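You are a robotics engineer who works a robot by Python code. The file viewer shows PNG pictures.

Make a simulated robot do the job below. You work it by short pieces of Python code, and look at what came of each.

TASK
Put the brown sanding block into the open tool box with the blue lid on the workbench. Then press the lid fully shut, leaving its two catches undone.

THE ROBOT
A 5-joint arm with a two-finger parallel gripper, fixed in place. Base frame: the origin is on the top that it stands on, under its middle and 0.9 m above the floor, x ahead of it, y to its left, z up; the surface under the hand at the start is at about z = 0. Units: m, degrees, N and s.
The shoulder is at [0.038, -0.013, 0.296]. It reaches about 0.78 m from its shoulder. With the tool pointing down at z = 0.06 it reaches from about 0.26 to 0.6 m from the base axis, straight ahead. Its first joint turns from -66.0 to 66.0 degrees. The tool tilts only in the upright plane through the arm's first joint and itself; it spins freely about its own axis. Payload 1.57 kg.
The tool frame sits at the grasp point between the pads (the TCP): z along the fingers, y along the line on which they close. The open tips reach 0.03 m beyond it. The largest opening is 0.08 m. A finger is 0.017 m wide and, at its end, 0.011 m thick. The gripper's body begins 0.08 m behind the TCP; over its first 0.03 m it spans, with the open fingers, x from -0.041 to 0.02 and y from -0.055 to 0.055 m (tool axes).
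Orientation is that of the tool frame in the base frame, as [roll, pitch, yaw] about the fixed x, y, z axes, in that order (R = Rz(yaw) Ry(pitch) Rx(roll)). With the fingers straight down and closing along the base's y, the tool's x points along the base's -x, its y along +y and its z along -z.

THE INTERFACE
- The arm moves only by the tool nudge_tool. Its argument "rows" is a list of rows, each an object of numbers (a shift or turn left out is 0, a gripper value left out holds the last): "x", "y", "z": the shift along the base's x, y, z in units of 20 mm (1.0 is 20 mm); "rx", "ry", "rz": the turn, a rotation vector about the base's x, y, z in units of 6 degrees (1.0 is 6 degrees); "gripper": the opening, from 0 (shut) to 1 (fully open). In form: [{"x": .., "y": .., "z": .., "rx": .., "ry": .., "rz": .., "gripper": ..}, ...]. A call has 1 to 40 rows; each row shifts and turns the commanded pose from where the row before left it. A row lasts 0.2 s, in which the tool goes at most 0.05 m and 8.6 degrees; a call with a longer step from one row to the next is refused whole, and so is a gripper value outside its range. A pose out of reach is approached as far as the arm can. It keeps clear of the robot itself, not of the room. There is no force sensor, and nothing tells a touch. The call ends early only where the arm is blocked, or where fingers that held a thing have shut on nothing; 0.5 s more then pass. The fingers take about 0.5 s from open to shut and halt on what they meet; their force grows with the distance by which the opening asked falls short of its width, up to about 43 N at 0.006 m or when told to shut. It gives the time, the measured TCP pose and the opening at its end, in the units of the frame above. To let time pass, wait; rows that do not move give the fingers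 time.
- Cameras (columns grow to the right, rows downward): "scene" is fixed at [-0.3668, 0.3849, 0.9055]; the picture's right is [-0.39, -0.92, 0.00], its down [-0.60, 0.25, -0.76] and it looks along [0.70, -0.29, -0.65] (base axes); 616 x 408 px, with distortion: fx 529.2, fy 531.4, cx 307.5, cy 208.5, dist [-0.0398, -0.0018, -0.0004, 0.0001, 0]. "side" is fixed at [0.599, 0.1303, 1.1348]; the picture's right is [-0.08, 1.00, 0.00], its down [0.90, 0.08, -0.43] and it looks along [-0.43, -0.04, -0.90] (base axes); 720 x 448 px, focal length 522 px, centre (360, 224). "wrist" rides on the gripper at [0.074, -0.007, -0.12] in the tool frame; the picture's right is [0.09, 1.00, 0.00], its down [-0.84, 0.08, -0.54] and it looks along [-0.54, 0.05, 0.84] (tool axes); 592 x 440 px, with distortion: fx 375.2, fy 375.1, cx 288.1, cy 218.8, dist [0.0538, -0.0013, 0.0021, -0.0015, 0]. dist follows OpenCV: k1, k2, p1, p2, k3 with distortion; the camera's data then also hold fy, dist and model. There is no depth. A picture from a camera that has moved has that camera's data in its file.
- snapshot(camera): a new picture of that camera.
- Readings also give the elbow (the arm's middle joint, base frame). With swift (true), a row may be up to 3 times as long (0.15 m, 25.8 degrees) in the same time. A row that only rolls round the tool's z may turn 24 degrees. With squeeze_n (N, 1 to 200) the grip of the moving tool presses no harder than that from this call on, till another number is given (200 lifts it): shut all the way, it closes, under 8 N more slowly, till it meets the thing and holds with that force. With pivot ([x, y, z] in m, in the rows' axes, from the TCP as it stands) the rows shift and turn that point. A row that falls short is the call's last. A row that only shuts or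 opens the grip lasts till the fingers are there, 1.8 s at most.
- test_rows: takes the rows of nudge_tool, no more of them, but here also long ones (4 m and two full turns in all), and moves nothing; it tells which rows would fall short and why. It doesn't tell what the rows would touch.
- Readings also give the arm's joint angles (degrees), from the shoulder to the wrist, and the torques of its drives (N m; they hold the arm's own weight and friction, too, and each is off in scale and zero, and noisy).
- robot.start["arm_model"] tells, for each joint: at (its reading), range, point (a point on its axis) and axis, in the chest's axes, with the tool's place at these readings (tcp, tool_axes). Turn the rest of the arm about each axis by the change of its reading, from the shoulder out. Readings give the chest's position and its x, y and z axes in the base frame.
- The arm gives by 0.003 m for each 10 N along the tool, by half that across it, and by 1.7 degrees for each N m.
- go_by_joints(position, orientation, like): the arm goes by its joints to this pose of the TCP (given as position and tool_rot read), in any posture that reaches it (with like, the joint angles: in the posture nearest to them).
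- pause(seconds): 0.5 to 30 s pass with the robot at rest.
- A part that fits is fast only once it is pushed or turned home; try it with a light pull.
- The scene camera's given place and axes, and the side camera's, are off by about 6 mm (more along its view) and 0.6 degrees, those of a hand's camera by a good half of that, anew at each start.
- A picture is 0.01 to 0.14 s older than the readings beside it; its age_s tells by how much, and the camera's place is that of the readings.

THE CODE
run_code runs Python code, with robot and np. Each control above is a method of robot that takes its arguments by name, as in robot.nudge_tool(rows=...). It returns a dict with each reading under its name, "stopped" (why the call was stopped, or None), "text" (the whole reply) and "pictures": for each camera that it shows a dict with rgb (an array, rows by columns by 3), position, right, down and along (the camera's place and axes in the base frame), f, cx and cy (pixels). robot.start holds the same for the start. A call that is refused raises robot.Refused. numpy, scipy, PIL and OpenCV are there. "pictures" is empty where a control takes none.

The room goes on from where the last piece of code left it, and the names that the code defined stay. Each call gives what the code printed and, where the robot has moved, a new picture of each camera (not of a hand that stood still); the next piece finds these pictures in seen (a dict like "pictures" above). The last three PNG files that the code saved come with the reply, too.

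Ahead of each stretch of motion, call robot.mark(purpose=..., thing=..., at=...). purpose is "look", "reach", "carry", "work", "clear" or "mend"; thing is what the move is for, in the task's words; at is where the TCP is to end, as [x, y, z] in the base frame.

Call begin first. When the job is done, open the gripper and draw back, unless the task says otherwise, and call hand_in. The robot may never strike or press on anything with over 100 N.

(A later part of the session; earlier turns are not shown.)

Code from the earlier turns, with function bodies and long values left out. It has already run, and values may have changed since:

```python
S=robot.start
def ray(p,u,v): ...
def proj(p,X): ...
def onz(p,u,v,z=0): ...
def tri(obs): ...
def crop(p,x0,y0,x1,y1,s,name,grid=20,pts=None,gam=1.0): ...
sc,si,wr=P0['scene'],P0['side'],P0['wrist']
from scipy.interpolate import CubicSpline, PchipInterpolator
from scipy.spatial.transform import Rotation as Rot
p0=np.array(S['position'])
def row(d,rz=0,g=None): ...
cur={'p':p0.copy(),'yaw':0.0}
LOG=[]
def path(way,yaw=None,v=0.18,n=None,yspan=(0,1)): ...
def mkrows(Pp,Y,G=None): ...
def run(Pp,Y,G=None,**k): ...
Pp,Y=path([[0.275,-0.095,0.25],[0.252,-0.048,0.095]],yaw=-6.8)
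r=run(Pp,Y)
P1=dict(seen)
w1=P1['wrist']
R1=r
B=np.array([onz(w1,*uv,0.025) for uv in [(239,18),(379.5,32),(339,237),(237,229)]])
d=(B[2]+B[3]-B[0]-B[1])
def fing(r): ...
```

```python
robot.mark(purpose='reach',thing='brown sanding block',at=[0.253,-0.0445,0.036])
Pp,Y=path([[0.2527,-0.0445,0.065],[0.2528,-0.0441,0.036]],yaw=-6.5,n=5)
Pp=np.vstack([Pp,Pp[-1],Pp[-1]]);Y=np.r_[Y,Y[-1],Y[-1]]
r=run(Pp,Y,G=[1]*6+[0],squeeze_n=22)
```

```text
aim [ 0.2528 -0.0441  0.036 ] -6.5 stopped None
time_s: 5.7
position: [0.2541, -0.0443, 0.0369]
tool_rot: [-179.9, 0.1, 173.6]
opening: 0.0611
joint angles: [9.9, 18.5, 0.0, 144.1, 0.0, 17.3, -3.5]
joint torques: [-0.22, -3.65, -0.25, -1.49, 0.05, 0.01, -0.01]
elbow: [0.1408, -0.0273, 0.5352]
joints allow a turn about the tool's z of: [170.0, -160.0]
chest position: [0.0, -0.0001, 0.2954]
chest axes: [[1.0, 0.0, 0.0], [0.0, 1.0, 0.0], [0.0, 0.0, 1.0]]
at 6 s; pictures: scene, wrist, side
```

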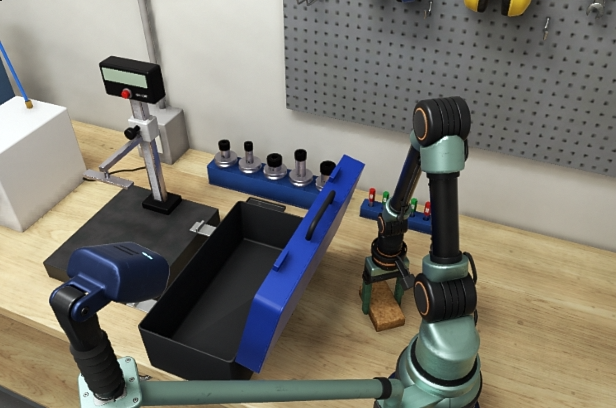

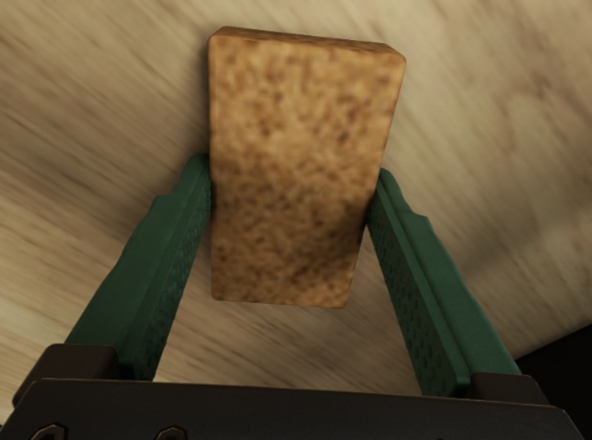

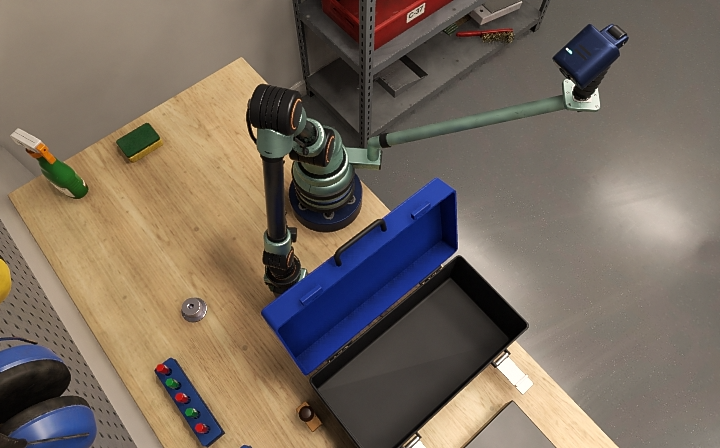

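```python
P2=dict(seen);R2=r
U=np.array([1,-1,0])/2**.5;N=np.array([1,1,0])/2**.5;Z=np.array([0,0,1.])
def bw(u,w,z): return u*U+w*N+z*Z
def ub(X): X=np.asarray(X);return np.stack([X@U,X@N,X@Z],-1)
def armpts(p):
    az=np.arctan2(p[1],p[0]);rr=np.hypot(p[0],p[1]);sh=np.array([.04,.2954]);wri=np.array([rr,p[2]+.215])
    a,b=.2587,.3033;d=np.linalg.norm(wri-sh);A=np.arccos(np.clip((a*a+d*d-b*b)/(2*a*d),-1,1))+np.arctan2(*(wri-sh)[::-1])
    el=sh+a*np.array([np.cos(A),np.sin(A)])
    Q=np.vstack([np.linspace(sh,el,20),np.linspace(el,wri,25),np.linspace(wri,wri-[0,.1],6)])
    return np.stack([Q[:,0]*np.cos(az),Q[:,0]*np.sin(az),Q[:,1]],1)
def boxpts(lo,hi,n=5): return np.array(np.meshgrid(*[np.linspace(a,b,n) for a,b in zip(lo,hi)])).reshape(3,-1).T
HAND=np.vstack([boxpts([-.041,-.055,-.12],[.02,.055,-.08]),boxpts([-.009,-.055,-.08],[.009,.055,.03]),boxpts([.05,-.03,-.15],[.1,.02,-.1])])
BLK=boxpts([-.056,-.031,.008],[.056,.031,.037])
def dbox(Q,lo,hi): return np.linalg.norm(np.maximum(0,np.maximum(np.array(lo)-Q,Q-np.array(hi))),axis=1).min()
def dlid(X,ang=105):
    Q=ub(X);a=np.radians(ang);dw=Q[:,1]-.326;dz=Q[:,2]-.123
    L=np.stack([Q[:,0],dw*np.cos(a)+dz*np.sin(a),-dw*np.sin(a)+dz*np.cos(a)],1)
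    return min(dbox(L,[-.1,0,0],[.3,.205,.047]),dbox(L,[.045,.2,.016],[.16,.235,.03]))
def dwall(X):
    Q=ub(X);return min(dbox(Q,[-.1,.326,0],[.3,.335,.123]),dbox(Q,[-.1,.522,0],[.3,.53,.123]),dbox(Q,[-.1,.326,0],[-.092,.53,.123]),dbox(Q,[.292,.326,0],[.3,.53,.123]))
def tool(p,yaw,Q): return p+Q@Rot.from_euler('xyz',[180,0,180+yaw],degrees=True).as_matrix().T
Pp,Y=path([[0.2528,-0.047,0.08],[0.253,-0.07,0.22],[0.262,-0.065,0.35],bw(.205,.20,.415),bw(.17,.29,.425),bw(.13,.39,.385),bw(.105,.44,.29),bw(.10,.443,.19)],yaw=-45,v=0.22,yspan=(.3,.9))
for p,y in list(zip(Pp,Y))+[(bw(.1,.443,z),-45) for z in(.12,.08,.04)]:
    print(ub(p),round(y,1),'lid: arm %.3f hand %.3f blk %.3f  wall: hand %.3f blk %.3f'%(dlid(armpts(p)),dlid(tool(p,y,HAND)),dlid(tool(p,y,BLK)),dwall(tool(p,y,HAND)),dwall(tool(p,y,BLK))))
print(np.linalg.norm(np.diff(Pp,axis=0),axis=1).max())
print(robot.test_rows(rows=mkrows(Pp,Y)+[row([0,0,-.15])])['text'])
```

```text
[0.2099 0.1476 0.036 ] -6.5 lid: arm 0.091 hand 0.051 blk 0.111  wall: hand 0.110 blk 0.119
[0.2104 0.1471 0.05  ] -6.5 lid: arm 0.089 hand 0.047 blk 0.101  wall: hand 0.111 blk 0.120
[0.2119 0.1457 0.0779] -6.5 lid: arm 0.083 hand 0.042 blk 0.086  wall: hand 0.117 blk 0.121
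[0.2164 0.1411 0.1194] -6.5 lid: arm 0.087 hand 0.035 blk 0.077  wall: hand 0.136 blk 0.126
[0.2229 0.1347 0.1604] -6.5 lid: arm 0.093 hand 0.031 blk 0.073  wall: hand 0.143 blk 0.132
[0.2277 0.13   0.2018] -6.5 lid: arm 0.098 hand 0.029 blk 0.067  wall: hand 0.155 blk 0.143
[0.2286 0.1298 0.2438] -6.5 lid: arm 0.110 hand 0.033 blk 0.056  wall: hand 0.173 blk 0.161
[0.2294 0.132  0.2857] -6.5 lid: arm 0.133 hand 0.047 blk 0.043  wall: hand 0.197 blk 0.184
[0.2305 0.1361 0.3275] -9.7 lid: arm 0.158 hand 0.043 blk 0.034  wall: hand 0.224 blk 0.213
[0.2293 0.146  0.3679] -12.9 lid: arm 0.181 hand 0.042 blk 0.034  wall: hand 0.250 blk 0.242
[0.2178 0.1716 0.3987] -16.1 lid: arm 0.192 hand 0.041 blk 0.052  wall: hand 0.266 blk 0.259
[0.2025 0.206  0.4163] -19.3 lid: arm 0.195 hand 0.042 blk 0.040  wall: hand 0.272 blk 0.265
[0.1874 0.2447 0.4223] -22.5 lid: arm 0.194 hand 0.050 blk 0.040  wall: hand 0.271 blk 0.264
[0.1724 0.2839 0.4249] -25.7 lid: arm 0.193 hand 0.051 blk 0.042  wall: hand 0.272 blk 0.265
[0.1573 0.3226 0.4199] -29.0 lid: arm 0.190 hand 0.048 blk 0.046  wall: hand 0.267 blk 0.260
[0.1431 0.3591 0.4051] -32.2 lid: arm 0.185 hand 0.061 blk 0.064  wall: hand 0.252 blk 0.245
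[0.1291 0.392  0.3832] -35.4 lid: arm 0.179 hand 0.071 blk 0.083  wall: hand 0.230 blk 0.224
[0.1171 0.4172 0.352 ] -38.6 lid: arm 0.171 hand 0.086 blk 0.102  wall: hand 0.201 blk 0.197
[0.1083 0.4347 0.315 ] -41.8 lid: arm 0.165 hand 0.093 blk 0.112  wall: hand 0.165 blk 0.164
[0.1039 0.4411 0.2739] -45.0 lid: arm 0.160 hand 0.089 blk 0.111  wall: hand 0.124 blk 0.124
[0.1015 0.443  0.232 ] -45.0 lid: arm 0.148 hand 0.080 blk 0.102  wall: hand 0.083 blk 0.086
[0.1004 0.4433 0.204 ] -45.0 lid: arm 0.135 hand 0.073 blk 0.095  wall: hand 0.056 blk 0.065
[0.1   0.443 0.19 ] -45.0 lid: arm 0.128 hand 0.069 blk 0.091  wall: hand 0.044 blk 0.057
[0.1   0.443 0.12 ] -45 lid: arm 0.098 hand 0.062 blk 0.087  wall: hand 0.024 blk 0.048
[0.1   0.443 0.08 ] -45 lid: arm 0.083 hand 0.063 blk 0.100  wall: hand 0.024 blk 0.048
[0.1   0.443 0.04 ] -45 lid: arm 0.071 hand 0.062 blk 0.125  wall: hand 0.024 blk 0.048
0.0420058314507809
every row is in reach
at 6 s; pictures: scene, wrist, side
```

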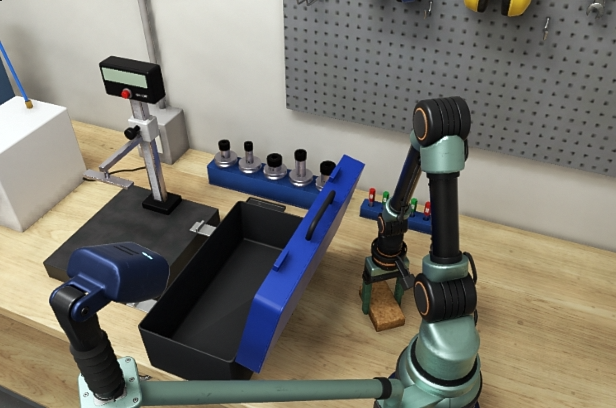

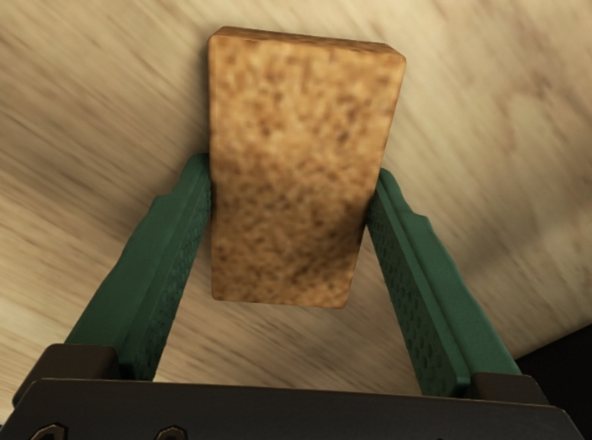

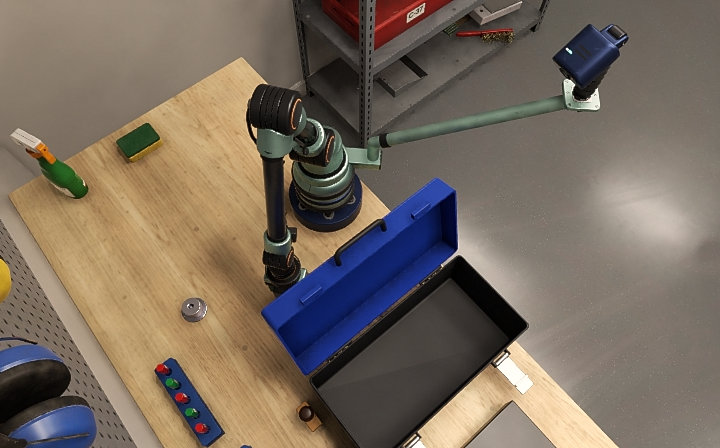

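```python
Pp,Y=path([[0.2528,-0.048,0.08],[0.251,-0.076,0.22],[0.259,-0.069,0.35],bw(.205,.20,.418),bw(.17,.29,.425),bw(.13,.39,.385),bw(.105,.438,.29),bw(.10,.44,.19)],yaw=-45,v=0.22,yspan=(.3,.9))
robot.mark(purpose='carry',thing='brown sanding block',at=bw(.1,.44,.04).tolist())
r=run(Pp,Y)
```

```text
aim [0.3818 0.2404 0.19  ] -45.0 stopped None
time_s: 10.5
position: [0.3811, 0.239, 0.1893]
tool_rot: [-179.8, 0.0, 134.8]
opening: 0.0611
joint angles: [-32.0, 25.0, 0.0, 91.7, 0.0, 63.5, 77.2]
joint torques: [0.04, -7.02, -0.15, -3.46, 0.03, -0.01, -0.05]
elbow: [0.1433, 0.0884, 0.5224]
joints allow a turn about the tool's z of: [90.0, -250.0]
chest position: [0.0, -0.0001, 0.2954]
chest axes: [[1.0, 0.0, 0.0], [0.0, 1.0, 0.0], [0.0, 0.0, 1.0]]
at 11 s; pictures: scene, wrist, side
```

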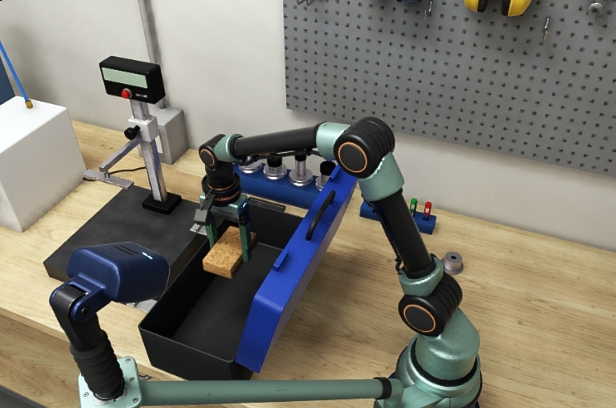

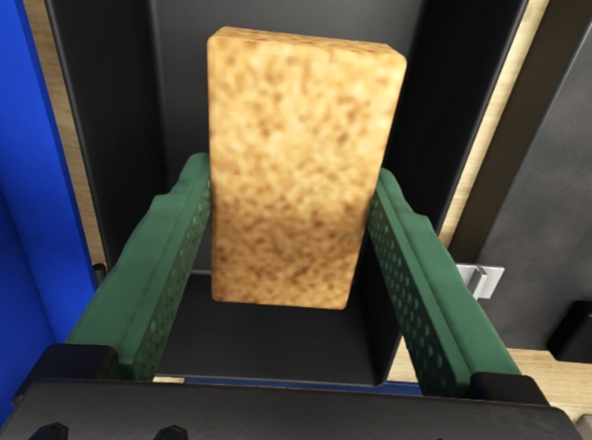

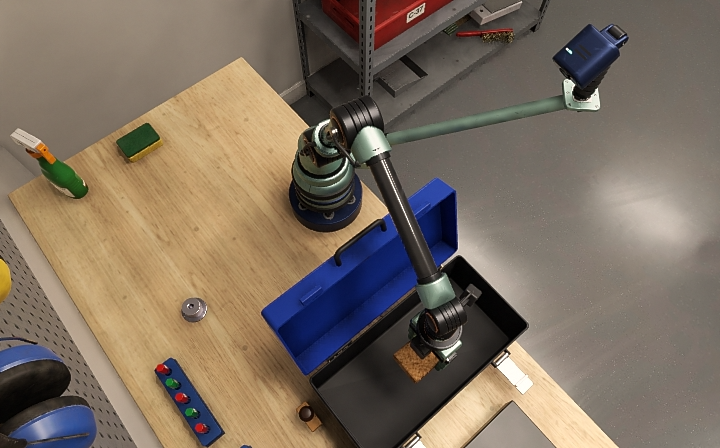

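```python
P3=dict(seen);R3=r;w3=P3['wrist']
for z in (0.118,0.122):
    print(z,[ub(onz(w3,*uv,z)) for uv in [(42,10),(103,250),(526,10),(385,383),(160,375)]])
for z in (0,0.004,0.008):
    print(z,ub(onz(w3,198,272,z)),ub(onz(w3,153,20,z)),ub(onz(w3,420,20,z)),ub(onz(sc,243,238,z)),ub(onz(si,449.5,277,z)))
print(ub(onz(sc,238.5,200,.12)),ub(onz(si,458.5,254,.12)),ub(tri([(sc,238.5,200),(w3,385,387)])[0]))
crop(w3,0,0,592,440,2,'a.png',gam=0.6)
crop(P3['scene'],170,100,440,310,4,'b.png',gam=0.7,pts=fing(r))
crop(P3['side'],380,270,500,400,8,'c.png',gam=0.7,pts=fing(r),grid=10)
```

```text
0.118 [array([0.0533, 0.3245, 0.118 ]), array([0.1871, 0.3262, 0.118 ]), array([0.0341, 0.5369, 0.118 ]), array([0.3083, 0.5373, 0.118 ]), array([0.3141, 0.3509, 0.118 ])]
0.122 [array([0.0528, 0.3267, 0.122 ]), array([0.1839, 0.3284, 0.122 ]), array([0.034 , 0.5348, 0.122 ]), array([0.3025, 0.5351, 0.122 ]), array([0.3082, 0.3526, 0.122 ])]
0 [0.3057 0.3573 0.    ] [0.0661 0.3356 0.    ] [0.0487 0.5288 0.    ] [0.2924 0.524  0.    ] [-0.0914  0.3346  0.    ]
0.004 [0.3021 0.3583 0.004 ] [0.0656 0.3368 0.004 ] [0.0484 0.5275 0.004 ] [0.2887 0.5218 0.004 ] [-0.0899  0.3352  0.004 ]
0.008 [0.2985 0.3593 0.008 ] [0.0652 0.3381 0.008 ] [0.0482 0.5263 0.008 ] [0.2851 0.5195 0.008 ] [-0.0885  0.3358  0.008 ]
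[0.2938 0.526  0.12  ] [-0.0971  0.3293  0.12  ] [0.2849 0.524  0.1331]
at 11 s; pictures: a.png, b.png, c.png
```

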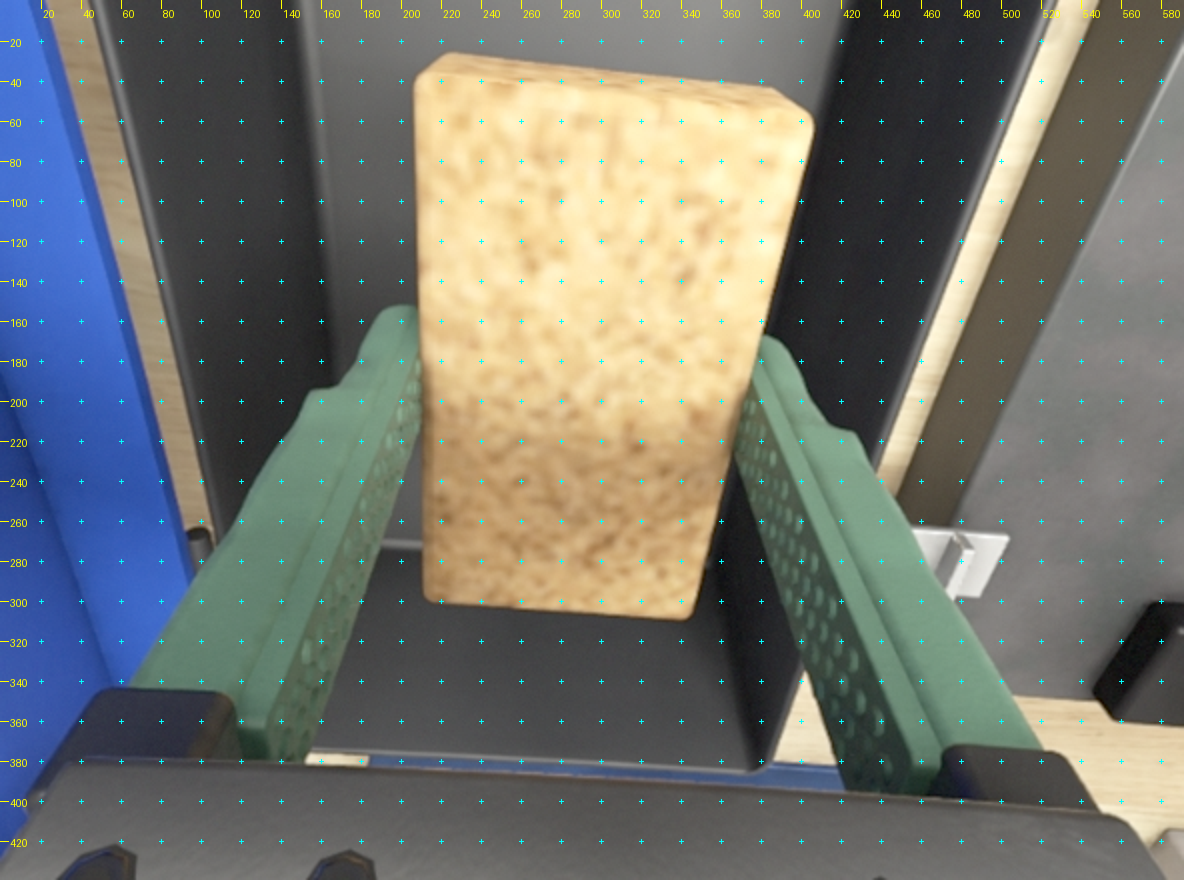

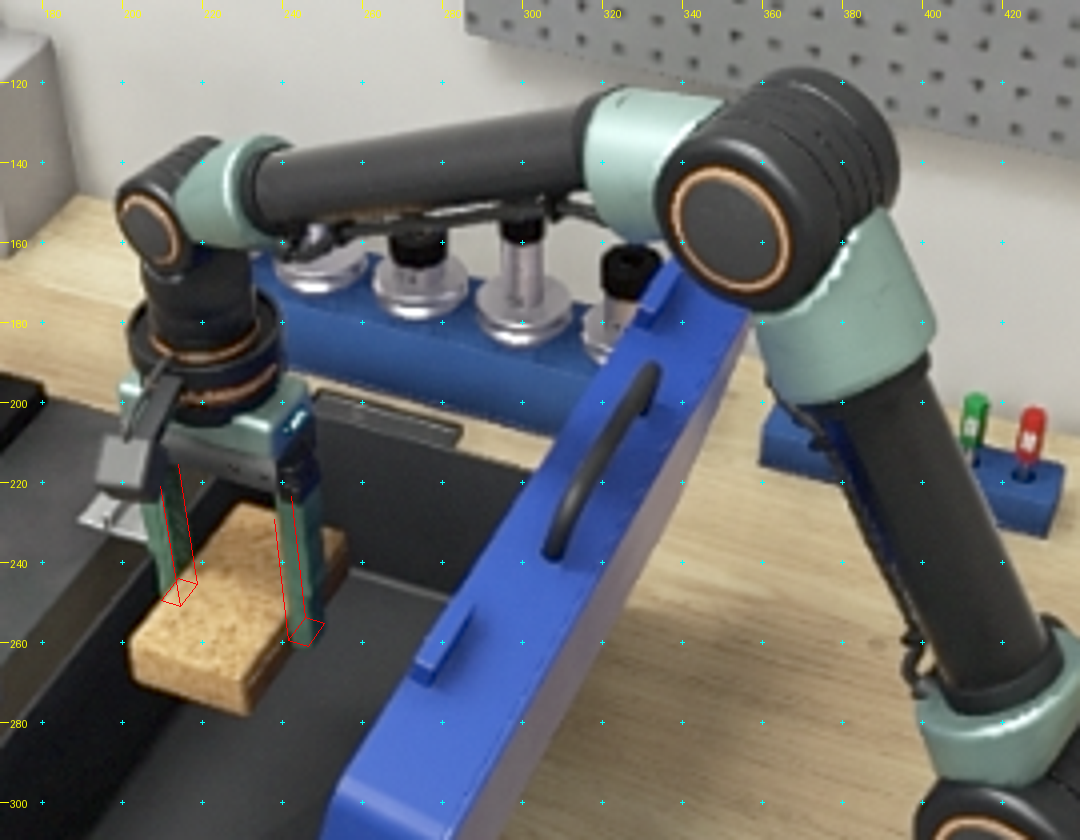

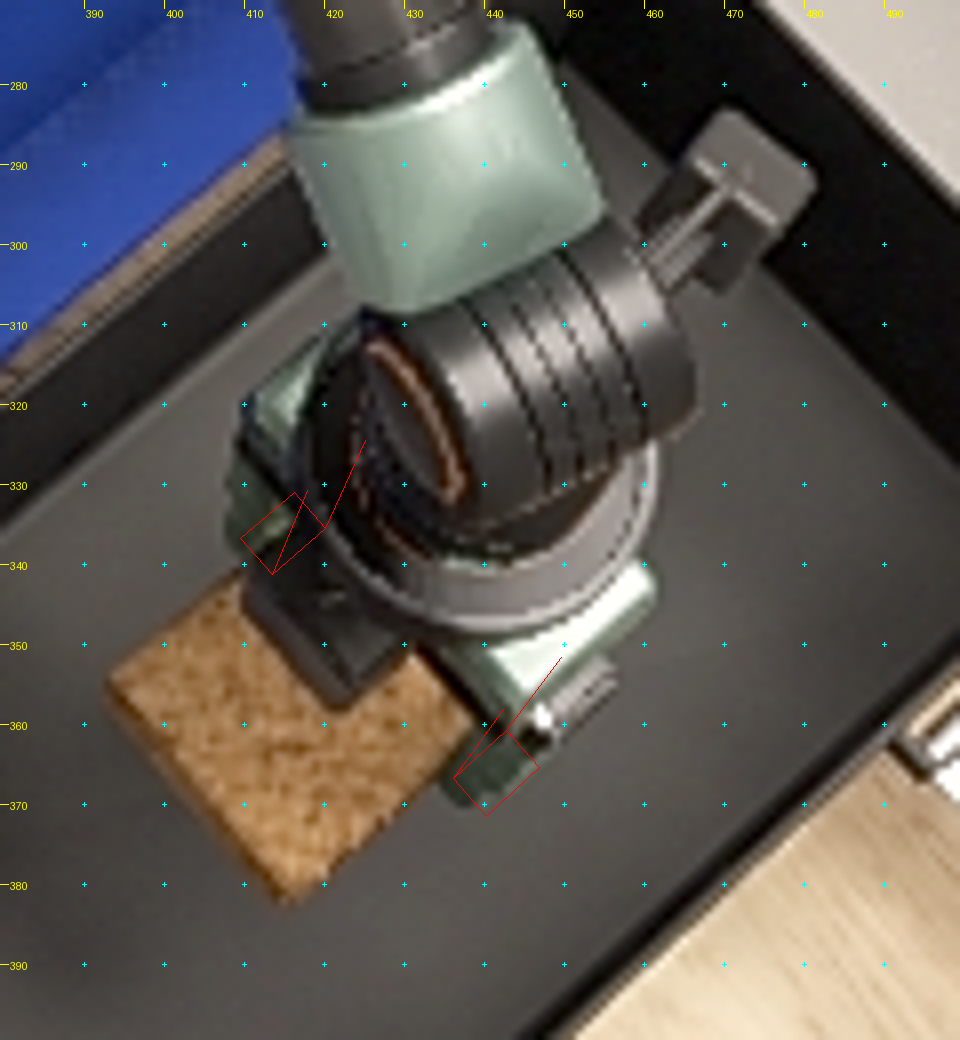

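```python
robot.mark(purpose='carry',thing='brown sanding block',at=bw(.1,.44,.0405).tolist())
Pp=np.array([bw(.1,.44,z) for z in (.19,.18,.158,.128,.098,.073,.056,.046,.0405)]);Y=np.full(len(Pp),-45.)
r=run(Pp,Y)
```

```text
aim [0.3818 0.2404 0.0405] -45.0 stopped None
time_s: 12.4
position: [0.3825, 0.2382, 0.0404]
tool_rot: [-179.8, 0.0, 134.8]
opening: 0.0611
joint angles: [-31.9, 43.2, 0.0, 95.4, 0.0, 41.6, 77.2]
joint torques: [-0.04, -7.77, -0.4, -2.85, 0.06, -0.08, -0.04]
elbow: [0.1988, 0.1242, 0.4672]
joints allow a turn about the tool's z of: [90.0, -250.0]
chest position: [0.0, -0.0001, 0.2954]
chest axes: [[1.0, 0.0, 0.0], [0.0, 1.0, 0.0], [0.0, 0.0, 1.0]]
at 12 s; pictures: scene, wrist, side
```

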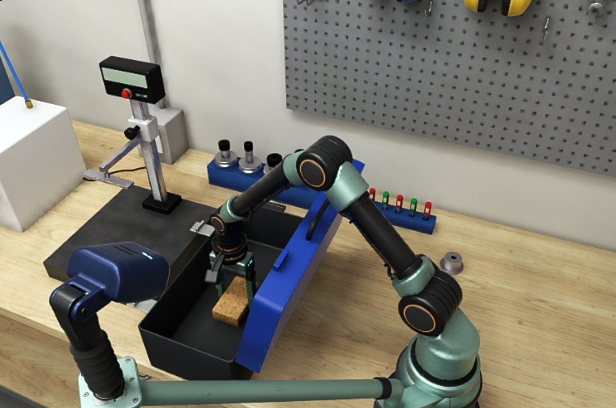

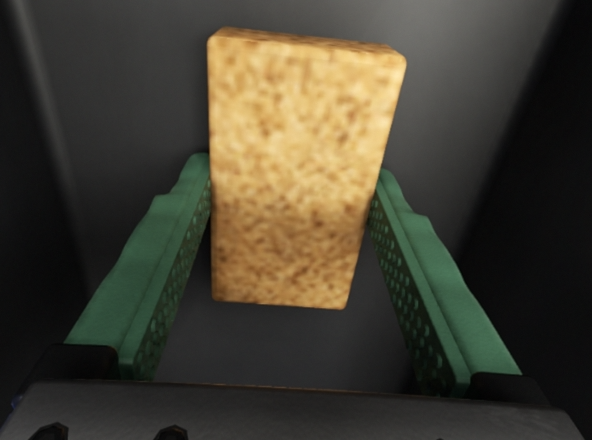

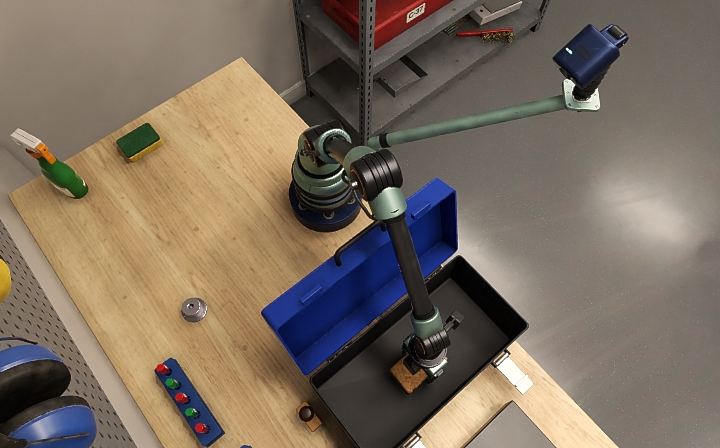

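```python
robot.mark(purpose='clear',thing='brown sanding block',at=bw(.1,.31,.405).tolist())
Pp,Y=path([bw(.1,.44,.09),bw(.1,.425,.2),bw(.1,.375,.34),bw(.1,.31,.405)],v=0.22)
Pp=np.vstack([Pp[0],Pp]);Y=np.r_[Y[0],Y]
G=[1.0 if p[2]<.16 else max(.5,1-(p[2]-.16)/.15*.5) for p in Pp[1:]]
print(min(dlid(tool(p,-45,HAND)) for p in Pp))
r=run(Pp,Y,G)
```

```text
0.02649354240194506
aim [0.2899 0.1485 0.405 ] -45.0 stopped None
time_s: 15.7
position: [0.2898, 0.1465, 0.4061]
tool_rot: [179.8, 0.1, 134.8]
opening: 0.0399
joint angles: [-26.7, -7.9, 0.0, 89.9, 0.0, 97.8, 71.9]
joint torques: [-0.27, -2.85, -0.15, -3.89, 0.07, 0.06, 0.0]
elbow: [0.0236, 0.0129, 0.5526]
joints allow a turn about the tool's z of: [100.0, -240.0]
chest position: [0.0, -0.0001, 0.2954]
chest axes: [[1.0, 0.0, 0.0], [0.0, 1.0, 0.0], [0.0, 0.0, 1.0]]
at 16 s; pictures: scene, wrist, side
```

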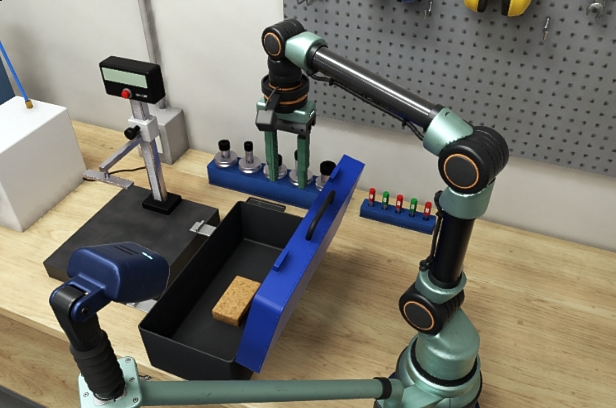

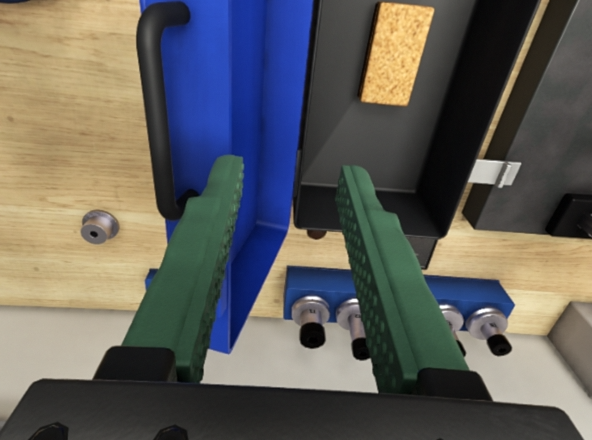

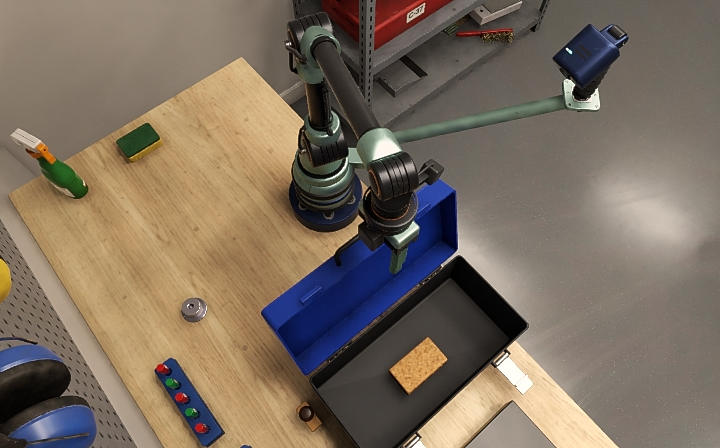

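```python
P4=dict(seen);R4=r;w4=P4['wrist']
crop(w4,120,0,340,250,5,'a.png',gam=0.6,grid=10)
crop(si,290,240,470,400,7,'b.png',gam=0.7,grid=10)
crop(P4['scene'],250,130,370,250,8,'c.png',gam=0.7,grid=10,pts=fing(r))
```

```text
at 16 s; pictures: a.png, b.png, c.png
```

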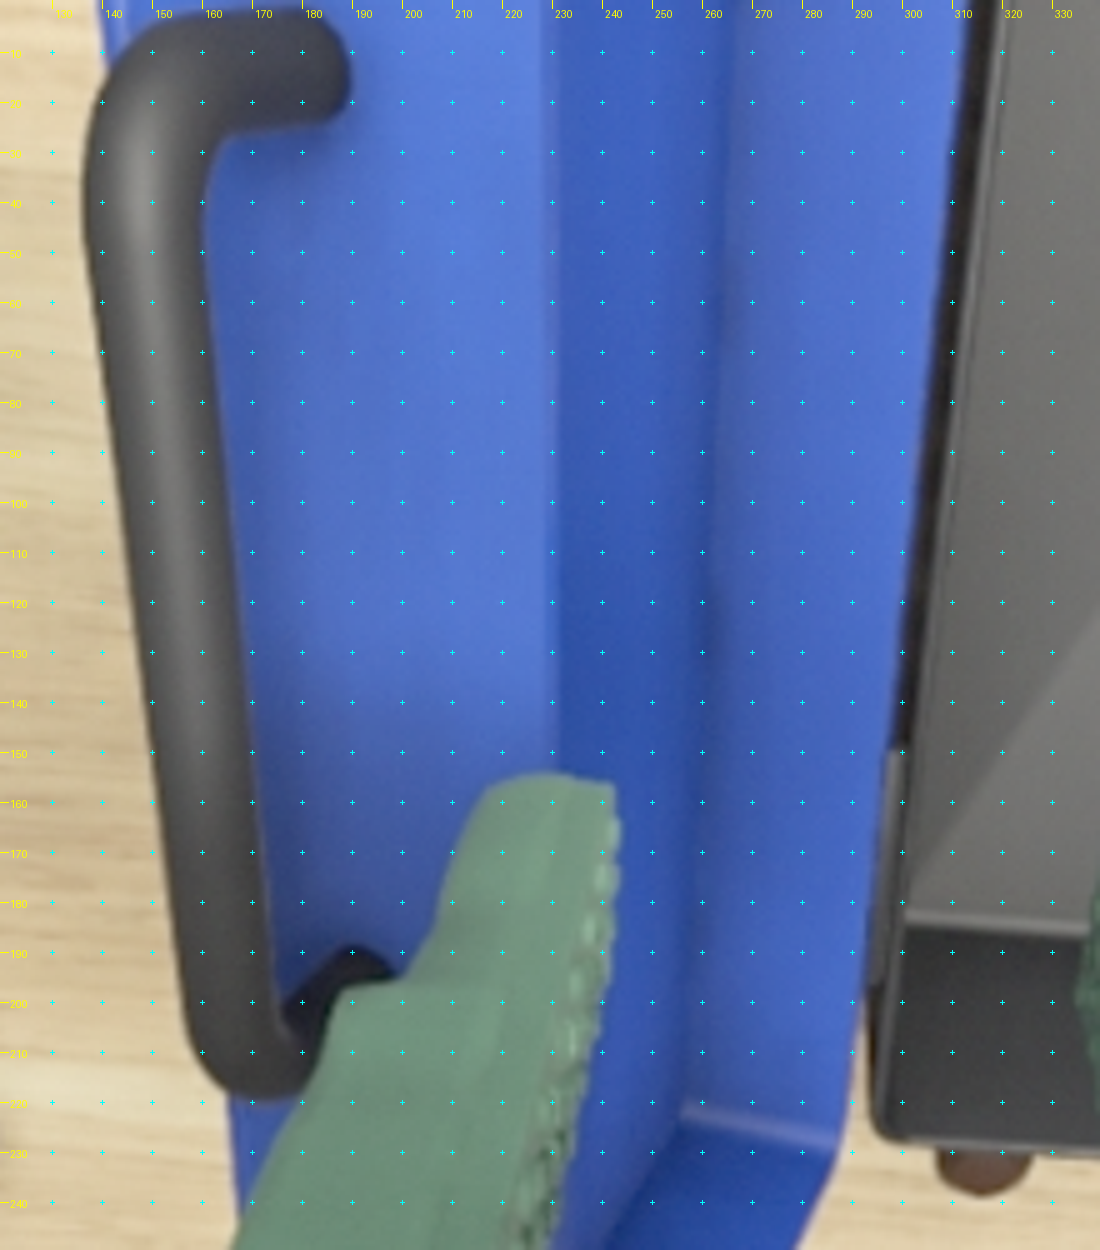

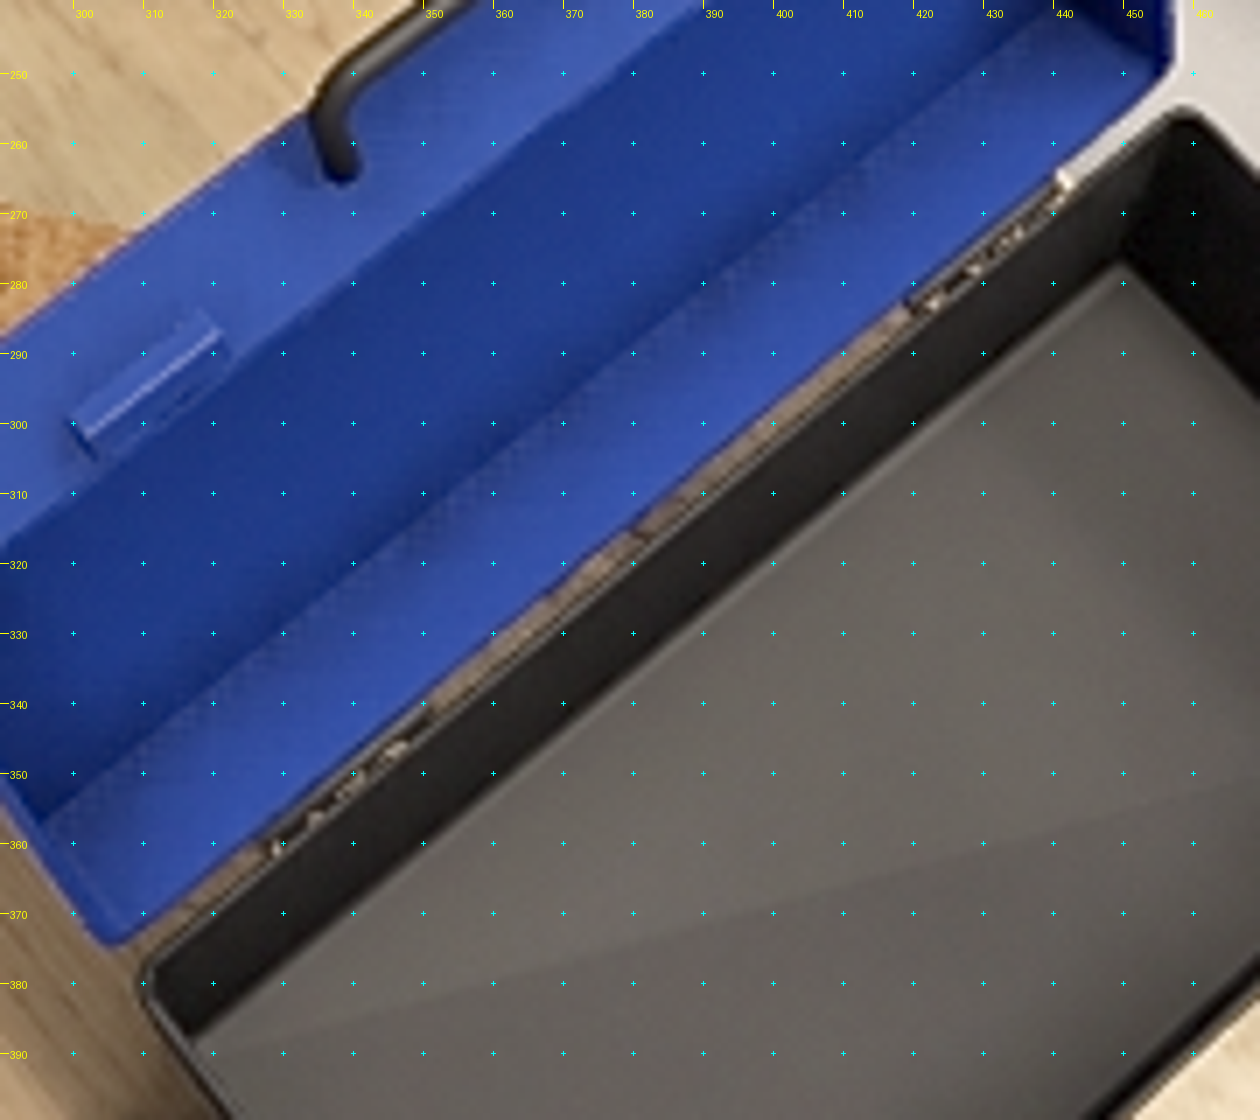

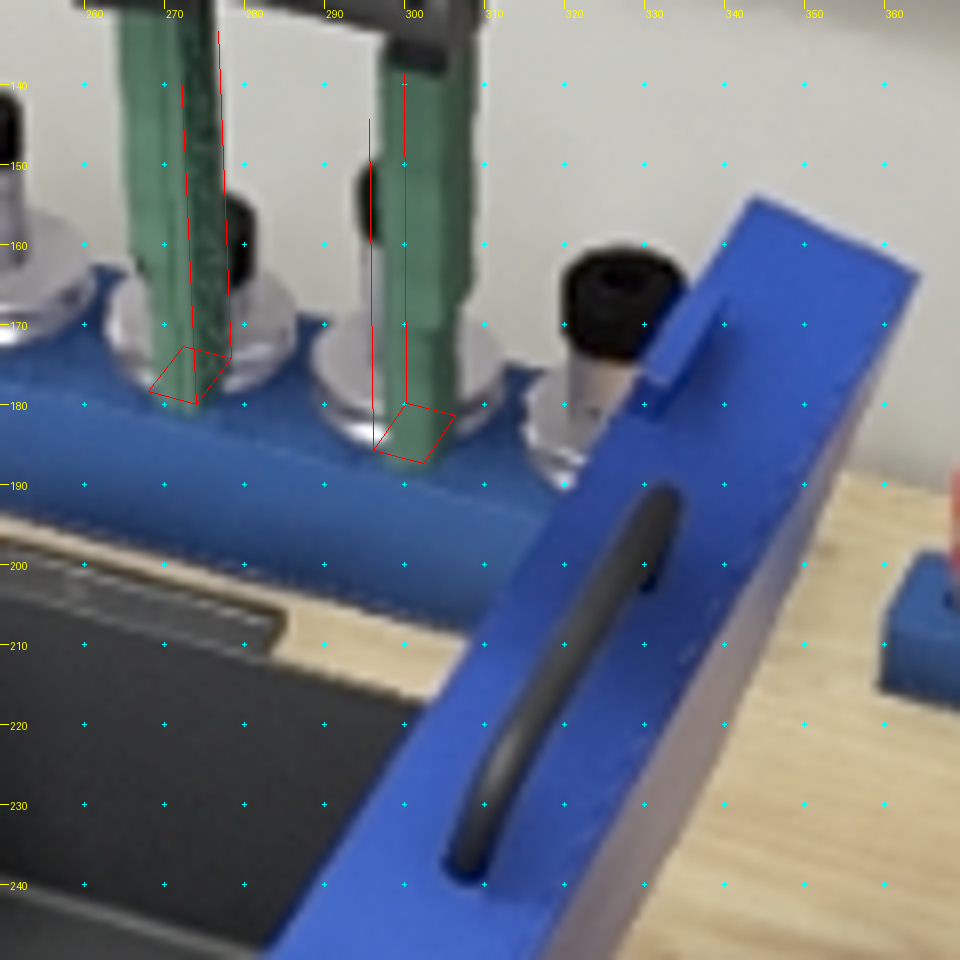

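```python
from scipy.optimize import least_squares
def Rt(r): return Rot.from_euler('xyz',r['tool_rot'],degrees=True).as_matrix()
def tip(r,s): return np.array(r['position'])+Rt(r)@[0,s*(r['opening']/2+.0055),.03]
CAM={'sc':(sc,0,np.eye(3)),'si':(si,1,np.eye(3)),'w0':(wr,2,Rt(S)),'w1':(w1,2,Rt(R1)),'w3':(w3,2,Rt(R3)),'w4':(w4,2,Rt(R4))}
def adj(p,c,R):
    q={k:v for k,v in p.items()};M=Rot.from_rotvec(R@c[3:]).as_matrix()
    q['position']=p['position']+R@c[:3]
    for k in('right','down','along'): q[k]=M@p[k]
    return q
LINES={
'bar':([.243,.338],[('w4',149.5,60),('w4',155.7,120),('w4',163.3,180),('sc',321.2,210),('sc',315.3,220),('si',360,234),('si',345,245.8),('si',372,224.5)]),
'rimtip':([.274,.318],[('w4',228,10),('w4',231,140),('sc',320,190.8),('sc',290,237.5),('si',390,239.3),('si',350,271.5),('si',300,310.5)]),
'toptip':([.23,.307],[('w4',139,5),('w4',166,230),('si',390,211.3),('si',320,264.5),('sc',364.3,163.7)]),
'hinge':([.325,.123],[('w4',298.3,152),('w4',294.7,195),('w3',98.5,267),('si',441.3,265),('si',419,283.7),('si',351,342),('si',328,361)]),
'back':([.33,.12],[('w3',46.5,10),('w3',105.5,250),('w4',319,10),('w4',297,210),('si',400,303.3),('si',360,336.7)]),
'front':([.53,.12],[('w3',526,10),('w3',440,232),('si',480,371),('si',430,418.5),('sc',146,312),('sc',220,221.5)]),
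}
PTS={'foot0':[('w4',178,12.5),('sc',307.6,237.4),('si',383.3,228.7)],
'foot1':[('w4',191,196),('sc',329.5,201.5),('si',338.2,263.3),('w0',579,65)],
'blkL':[('w1',340,237.5),('w0',358,37.5),('sc',359.5,285.5)],
'blkR':[('w1',236.5,229.5),('w0',311.5,27),('sc',385.5,279)],
'blkN':[('w1',239,18),('sc',406,317.5),('si',284.5,267.5)],
'hin':[('w4',298.3,149.5),('w3',98.5,265),('si',351,342)],
'red4':[('sc',428.5,204),('w0',162,131.5),('si',161,369)],
}
KN=[('sc',tip(R1,s),proj(sc,tip(R1,s))[0]+[1,1.3]) for s in(1,-1)]+[('sc',tip(R4,s),proj(sc,tip(R4,s))[0]+[0,1]) for s in(1,-1)]+[('sc',tip(R3,-1),proj(sc,tip(R3,-1))[0]+[.3,.7])]+[('si',tip(S,s),proj(si,tip(S,s))[0]+[-5,-2.7]) for s in(1,-1)]+[('si',tip(R3,1),proj(si,tip(R3,1))[0]+[-2,-1])]
def unpack(x):
    c=x[:18].reshape(3,6);return c,x[18],x[19:19+2*len(LINES)].reshape(-1,2),x[19+2*len(LINES):].reshape(-1,3)
def res(x):
    c,dl,L,Q=unpack(x);C={k:adj(p,c[i],R) for k,(p,i,R) in CAM.items()}
    out=list((c/np.array([[.005]*3+[.008]*3]*2+[[.002]*3+[.005]*3])).ravel())
    u=U*np.cos(dl)+N*np.sin(dl)
    for (k,(_,ob)),l in zip(LINES.items(),L):
        X=bw(.1,*l)
        for cn,a,b in ob:
            o,d=ray(C[cn],a,b);n=np.cross(X-o,u);n/=np.linalg.norm(n);out.append(d@n*C[cn]['f']/(1.2 if cn[0]=='w' else .7))
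    for (k,ob),X in zip(PTS.items(),Q):
        for cn,a,b in ob: out+=list((proj(C[cn],X)[0]-[a,b])/(1.5 if cn[0]=='w' else .9))
    for cn,X,uv in KN: out+=list((proj(C[cn],X)[0]-uv)/.8)
    for s in (1,-1): out+=list((proj(C['w1'],tip(R1,s))[0]-proj(w1,tip(R1,s))[0]-[1,1])/1.5)
    return np.array(out)
def fit():
    x0=np.r_[np.zeros(19),np.ravel([v[0] for v in LINES.values()]),np.ravel([tri([(CAM[c][0],a,b) for c,a,b in ob])[0] for ob in PTS.values()])]
    s=least_squares(res,x0,loss='soft_l1',x_scale=.003,diff_step=None)
    sd=np.sqrt(np.diag(np.linalg.inv(s.jac.T@s.jac)))
    c,dl,L,Q=unpack(s.x);print(c,np.degrees(dl));print(np.round(s.fun,1))
    for k,l,e in zip(LINES,L,unpack(sd)[2]): print(k,l,e)
    for k,q in zip(PTS,Q): print(k,ub(q))
    return c,dl,dict(zip(LINES,L))
cc,dl,LL=fit()
for k in('bar','rimtip','toptip','front'):
    d=LL[k]-LL['hinge'];print(k,np.linalg.norm(d),np.degrees(np.arctan2(d[1],d[0])))
```

```text
[[-0.0022 -0.0046 -0.0009  0.0024 -0.0047  0.0047]
 [ 0.0004  0.0046 -0.0088  0.0005  0.0023  0.0026]
 [-0.001  -0.      0.0031 -0.0017  0.002   0.0001]] 0.296659867974172
[-0.4 -0.9 -0.2  0.3 -0.6  0.6  0.1  0.9 -1.8  0.1  0.3  0.3 -0.5 -0.
  1.6 -0.3  0.4  0.  -0.3  0.4 -0.1 -0.1  0.1  0.  -0.2  0.3  0.8 -0.8
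  0.4 -0.3  0.1 -0.4  0.2  0.1  0.2 -0.8  0.1 -0.   0.8 -0.   0.3  0.
  0.1 -0.9 -0.5  0.4 -0.5  0.1 -0.2 -0.2  0.2 -0.7  0.1  0.1  0.1  0.2
  1.5  0.4 -0.1  0.4 -0.1 -0.2 -0.4  0.1 -0.4 -0.2 -1.3  0.3 -0.5 -0.4
 -0.   0.2 -0.2 -0.4 -0.  -0.1 -0.5 -0.1  0.2  0.1 -0.   0.1  0.3 -0.2
 -0.2 -0.2 -0.3  0.5  0.5  0.  -0.2  0.4  0.2 -0.4 -1.1 -0.4 -0.2  0.3
 -0.6 -0.5  0.  -0.1  0.3  0.1  0.3  0.4  0.4  0.3  0.4  0.6  0.9  1.
  0.9  0.3  0.6  0.1  1.4  0.4  0.5 -2.2  0.5]
bar [0.2437 0.344 ] [0.0008 0.002 ]
rimtip [0.2756 0.3194] [0.0007 0.0022]
toptip [0.2309 0.3085] [0.0011 0.0028]
hinge [0.3291 0.1284] [0.0012 0.0028]
back [0.3337 0.1267] [0.0011 0.0024]
front [0.5282 0.1313] [0.0016 0.0033]
foot0 [0.0501 0.2508 0.3149]
foot1 [0.1494 0.2515 0.3171]
blkL [0.2331 0.2056 0.0293]
blkR [0.2719 0.1574 0.0285]
blkN [0.1852 0.0888 0.0298]
hin [0.1906 0.3284 0.126 ]
red4 [0.5052 0.1213 0.078 ]
bar 0.2318539031626941 111.59054283708967
rimtip 0.1982507577149979 105.63444382699628
toptip 0.2050378340223609 118.60314571508756
front 0.19916577645523534 0.822034163215793
at 16 s; pictures: none, as the robot has not moved
```

```python
Pp,Y=path([bw(.1,.268,.406),bw(.1,.247,.39),bw(.1,.2442,.372),bw(.1,.2442,.358)],yaw=-44.7,v=0.12)
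H=np.array([.328,.126]);Rb=.233
arc=np.array([bw(.1,H[0]+Rb*np.cos(a),H[1]+Rb*np.sin(a)+.015) for a in np.radians(np.linspace(111.2,5,20))])
t=robot.test_rows(rows=mkrows(np.vstack([Pp,arc]),np.r_[Y,np.full(20,Y[-1])]));print(t['text'])
print(ub(Pp))
if 'every row' in t['text']:
    robot.mark(purpose='reach',thing='handle of the blue lid',at=Pp[-1].tolist())
    r=run(Pp,Y)
```

```text
every row is in reach
[[0.1    0.31   0.405 ]
 [0.1    0.3032 0.4054]
 [0.1    0.2896 0.4058]
 [0.1    0.2693 0.406 ]
 [0.1    0.2516 0.397 ]
 [0.1    0.2446 0.3784]
 [0.1    0.2442 0.3648]
 [0.1    0.2442 0.358 ]]
aim [0.2434 0.102  0.358 ] -44.7 stopped None
time_s: 17.5
position: [0.2453, 0.1006, 0.3586]
tool_rot: [179.8, 0.1, 135.4]
opening: 0.0399
joint angles: [-22.2, -22.8, 0.0, 111.5, 0.0, 91.0, 66.8]
joint torques: [0.02, -1.44, -0.19, -3.96, 0.07, -0.02, -0.04]
elbow: [-0.0351, -0.0155, 0.5442]
joints allow a turn about the tool's z of: [100.0, -240.0]
chest position: [0.0, -0.0001, 0.2954]
chest axes: [[1.0, 0.0, 0.0], [0.0, 1.0, 0.0], [0.0, 0.0, 1.0]]
at 18 s; pictures: scene, wrist, side
```

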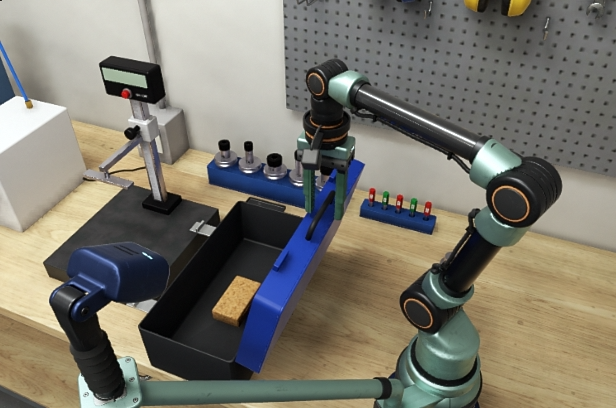

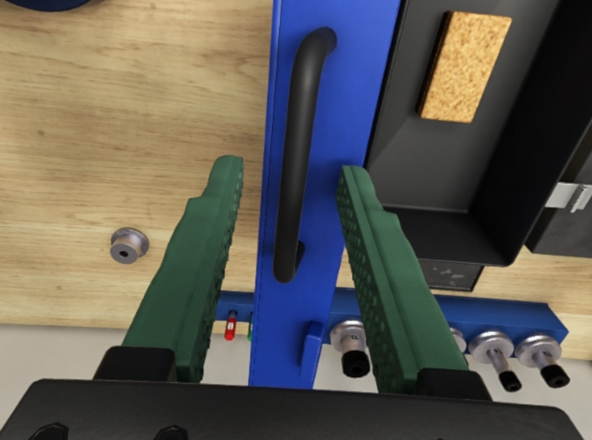

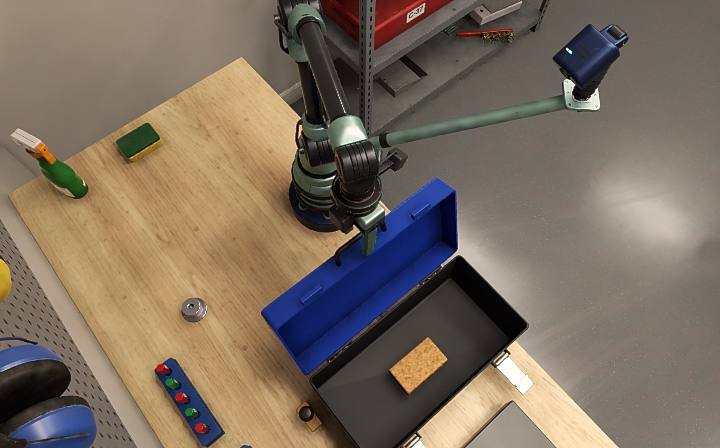

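```python
P5=dict(seen);R5=r;w5=P5['wrist']
a=w5['rgb'].astype(float);CAM['w5']=(w5,2,Rt(R5))
for v in (100,150,200,235):
    m=np.where((a[v,265:330,2]-a[v,265:330,0])<40)[0]+265;print(v,m.min(),m.max())
crop(w5,200,0,420,300,4,'a.png',gam=0.6,grid=10)
crop(P5['scene'],280,150,370,250,9,'c.png',gam=0.7,grid=10,pts=fing(r))
crop(w5,400,100,592,300,5,'b.png',gam=0.6,grid=10)
```

```text
100 265 315
150 283 309
200 278 303
235 275 298
at 18 s; pictures: a.png, c.png, b.png
```

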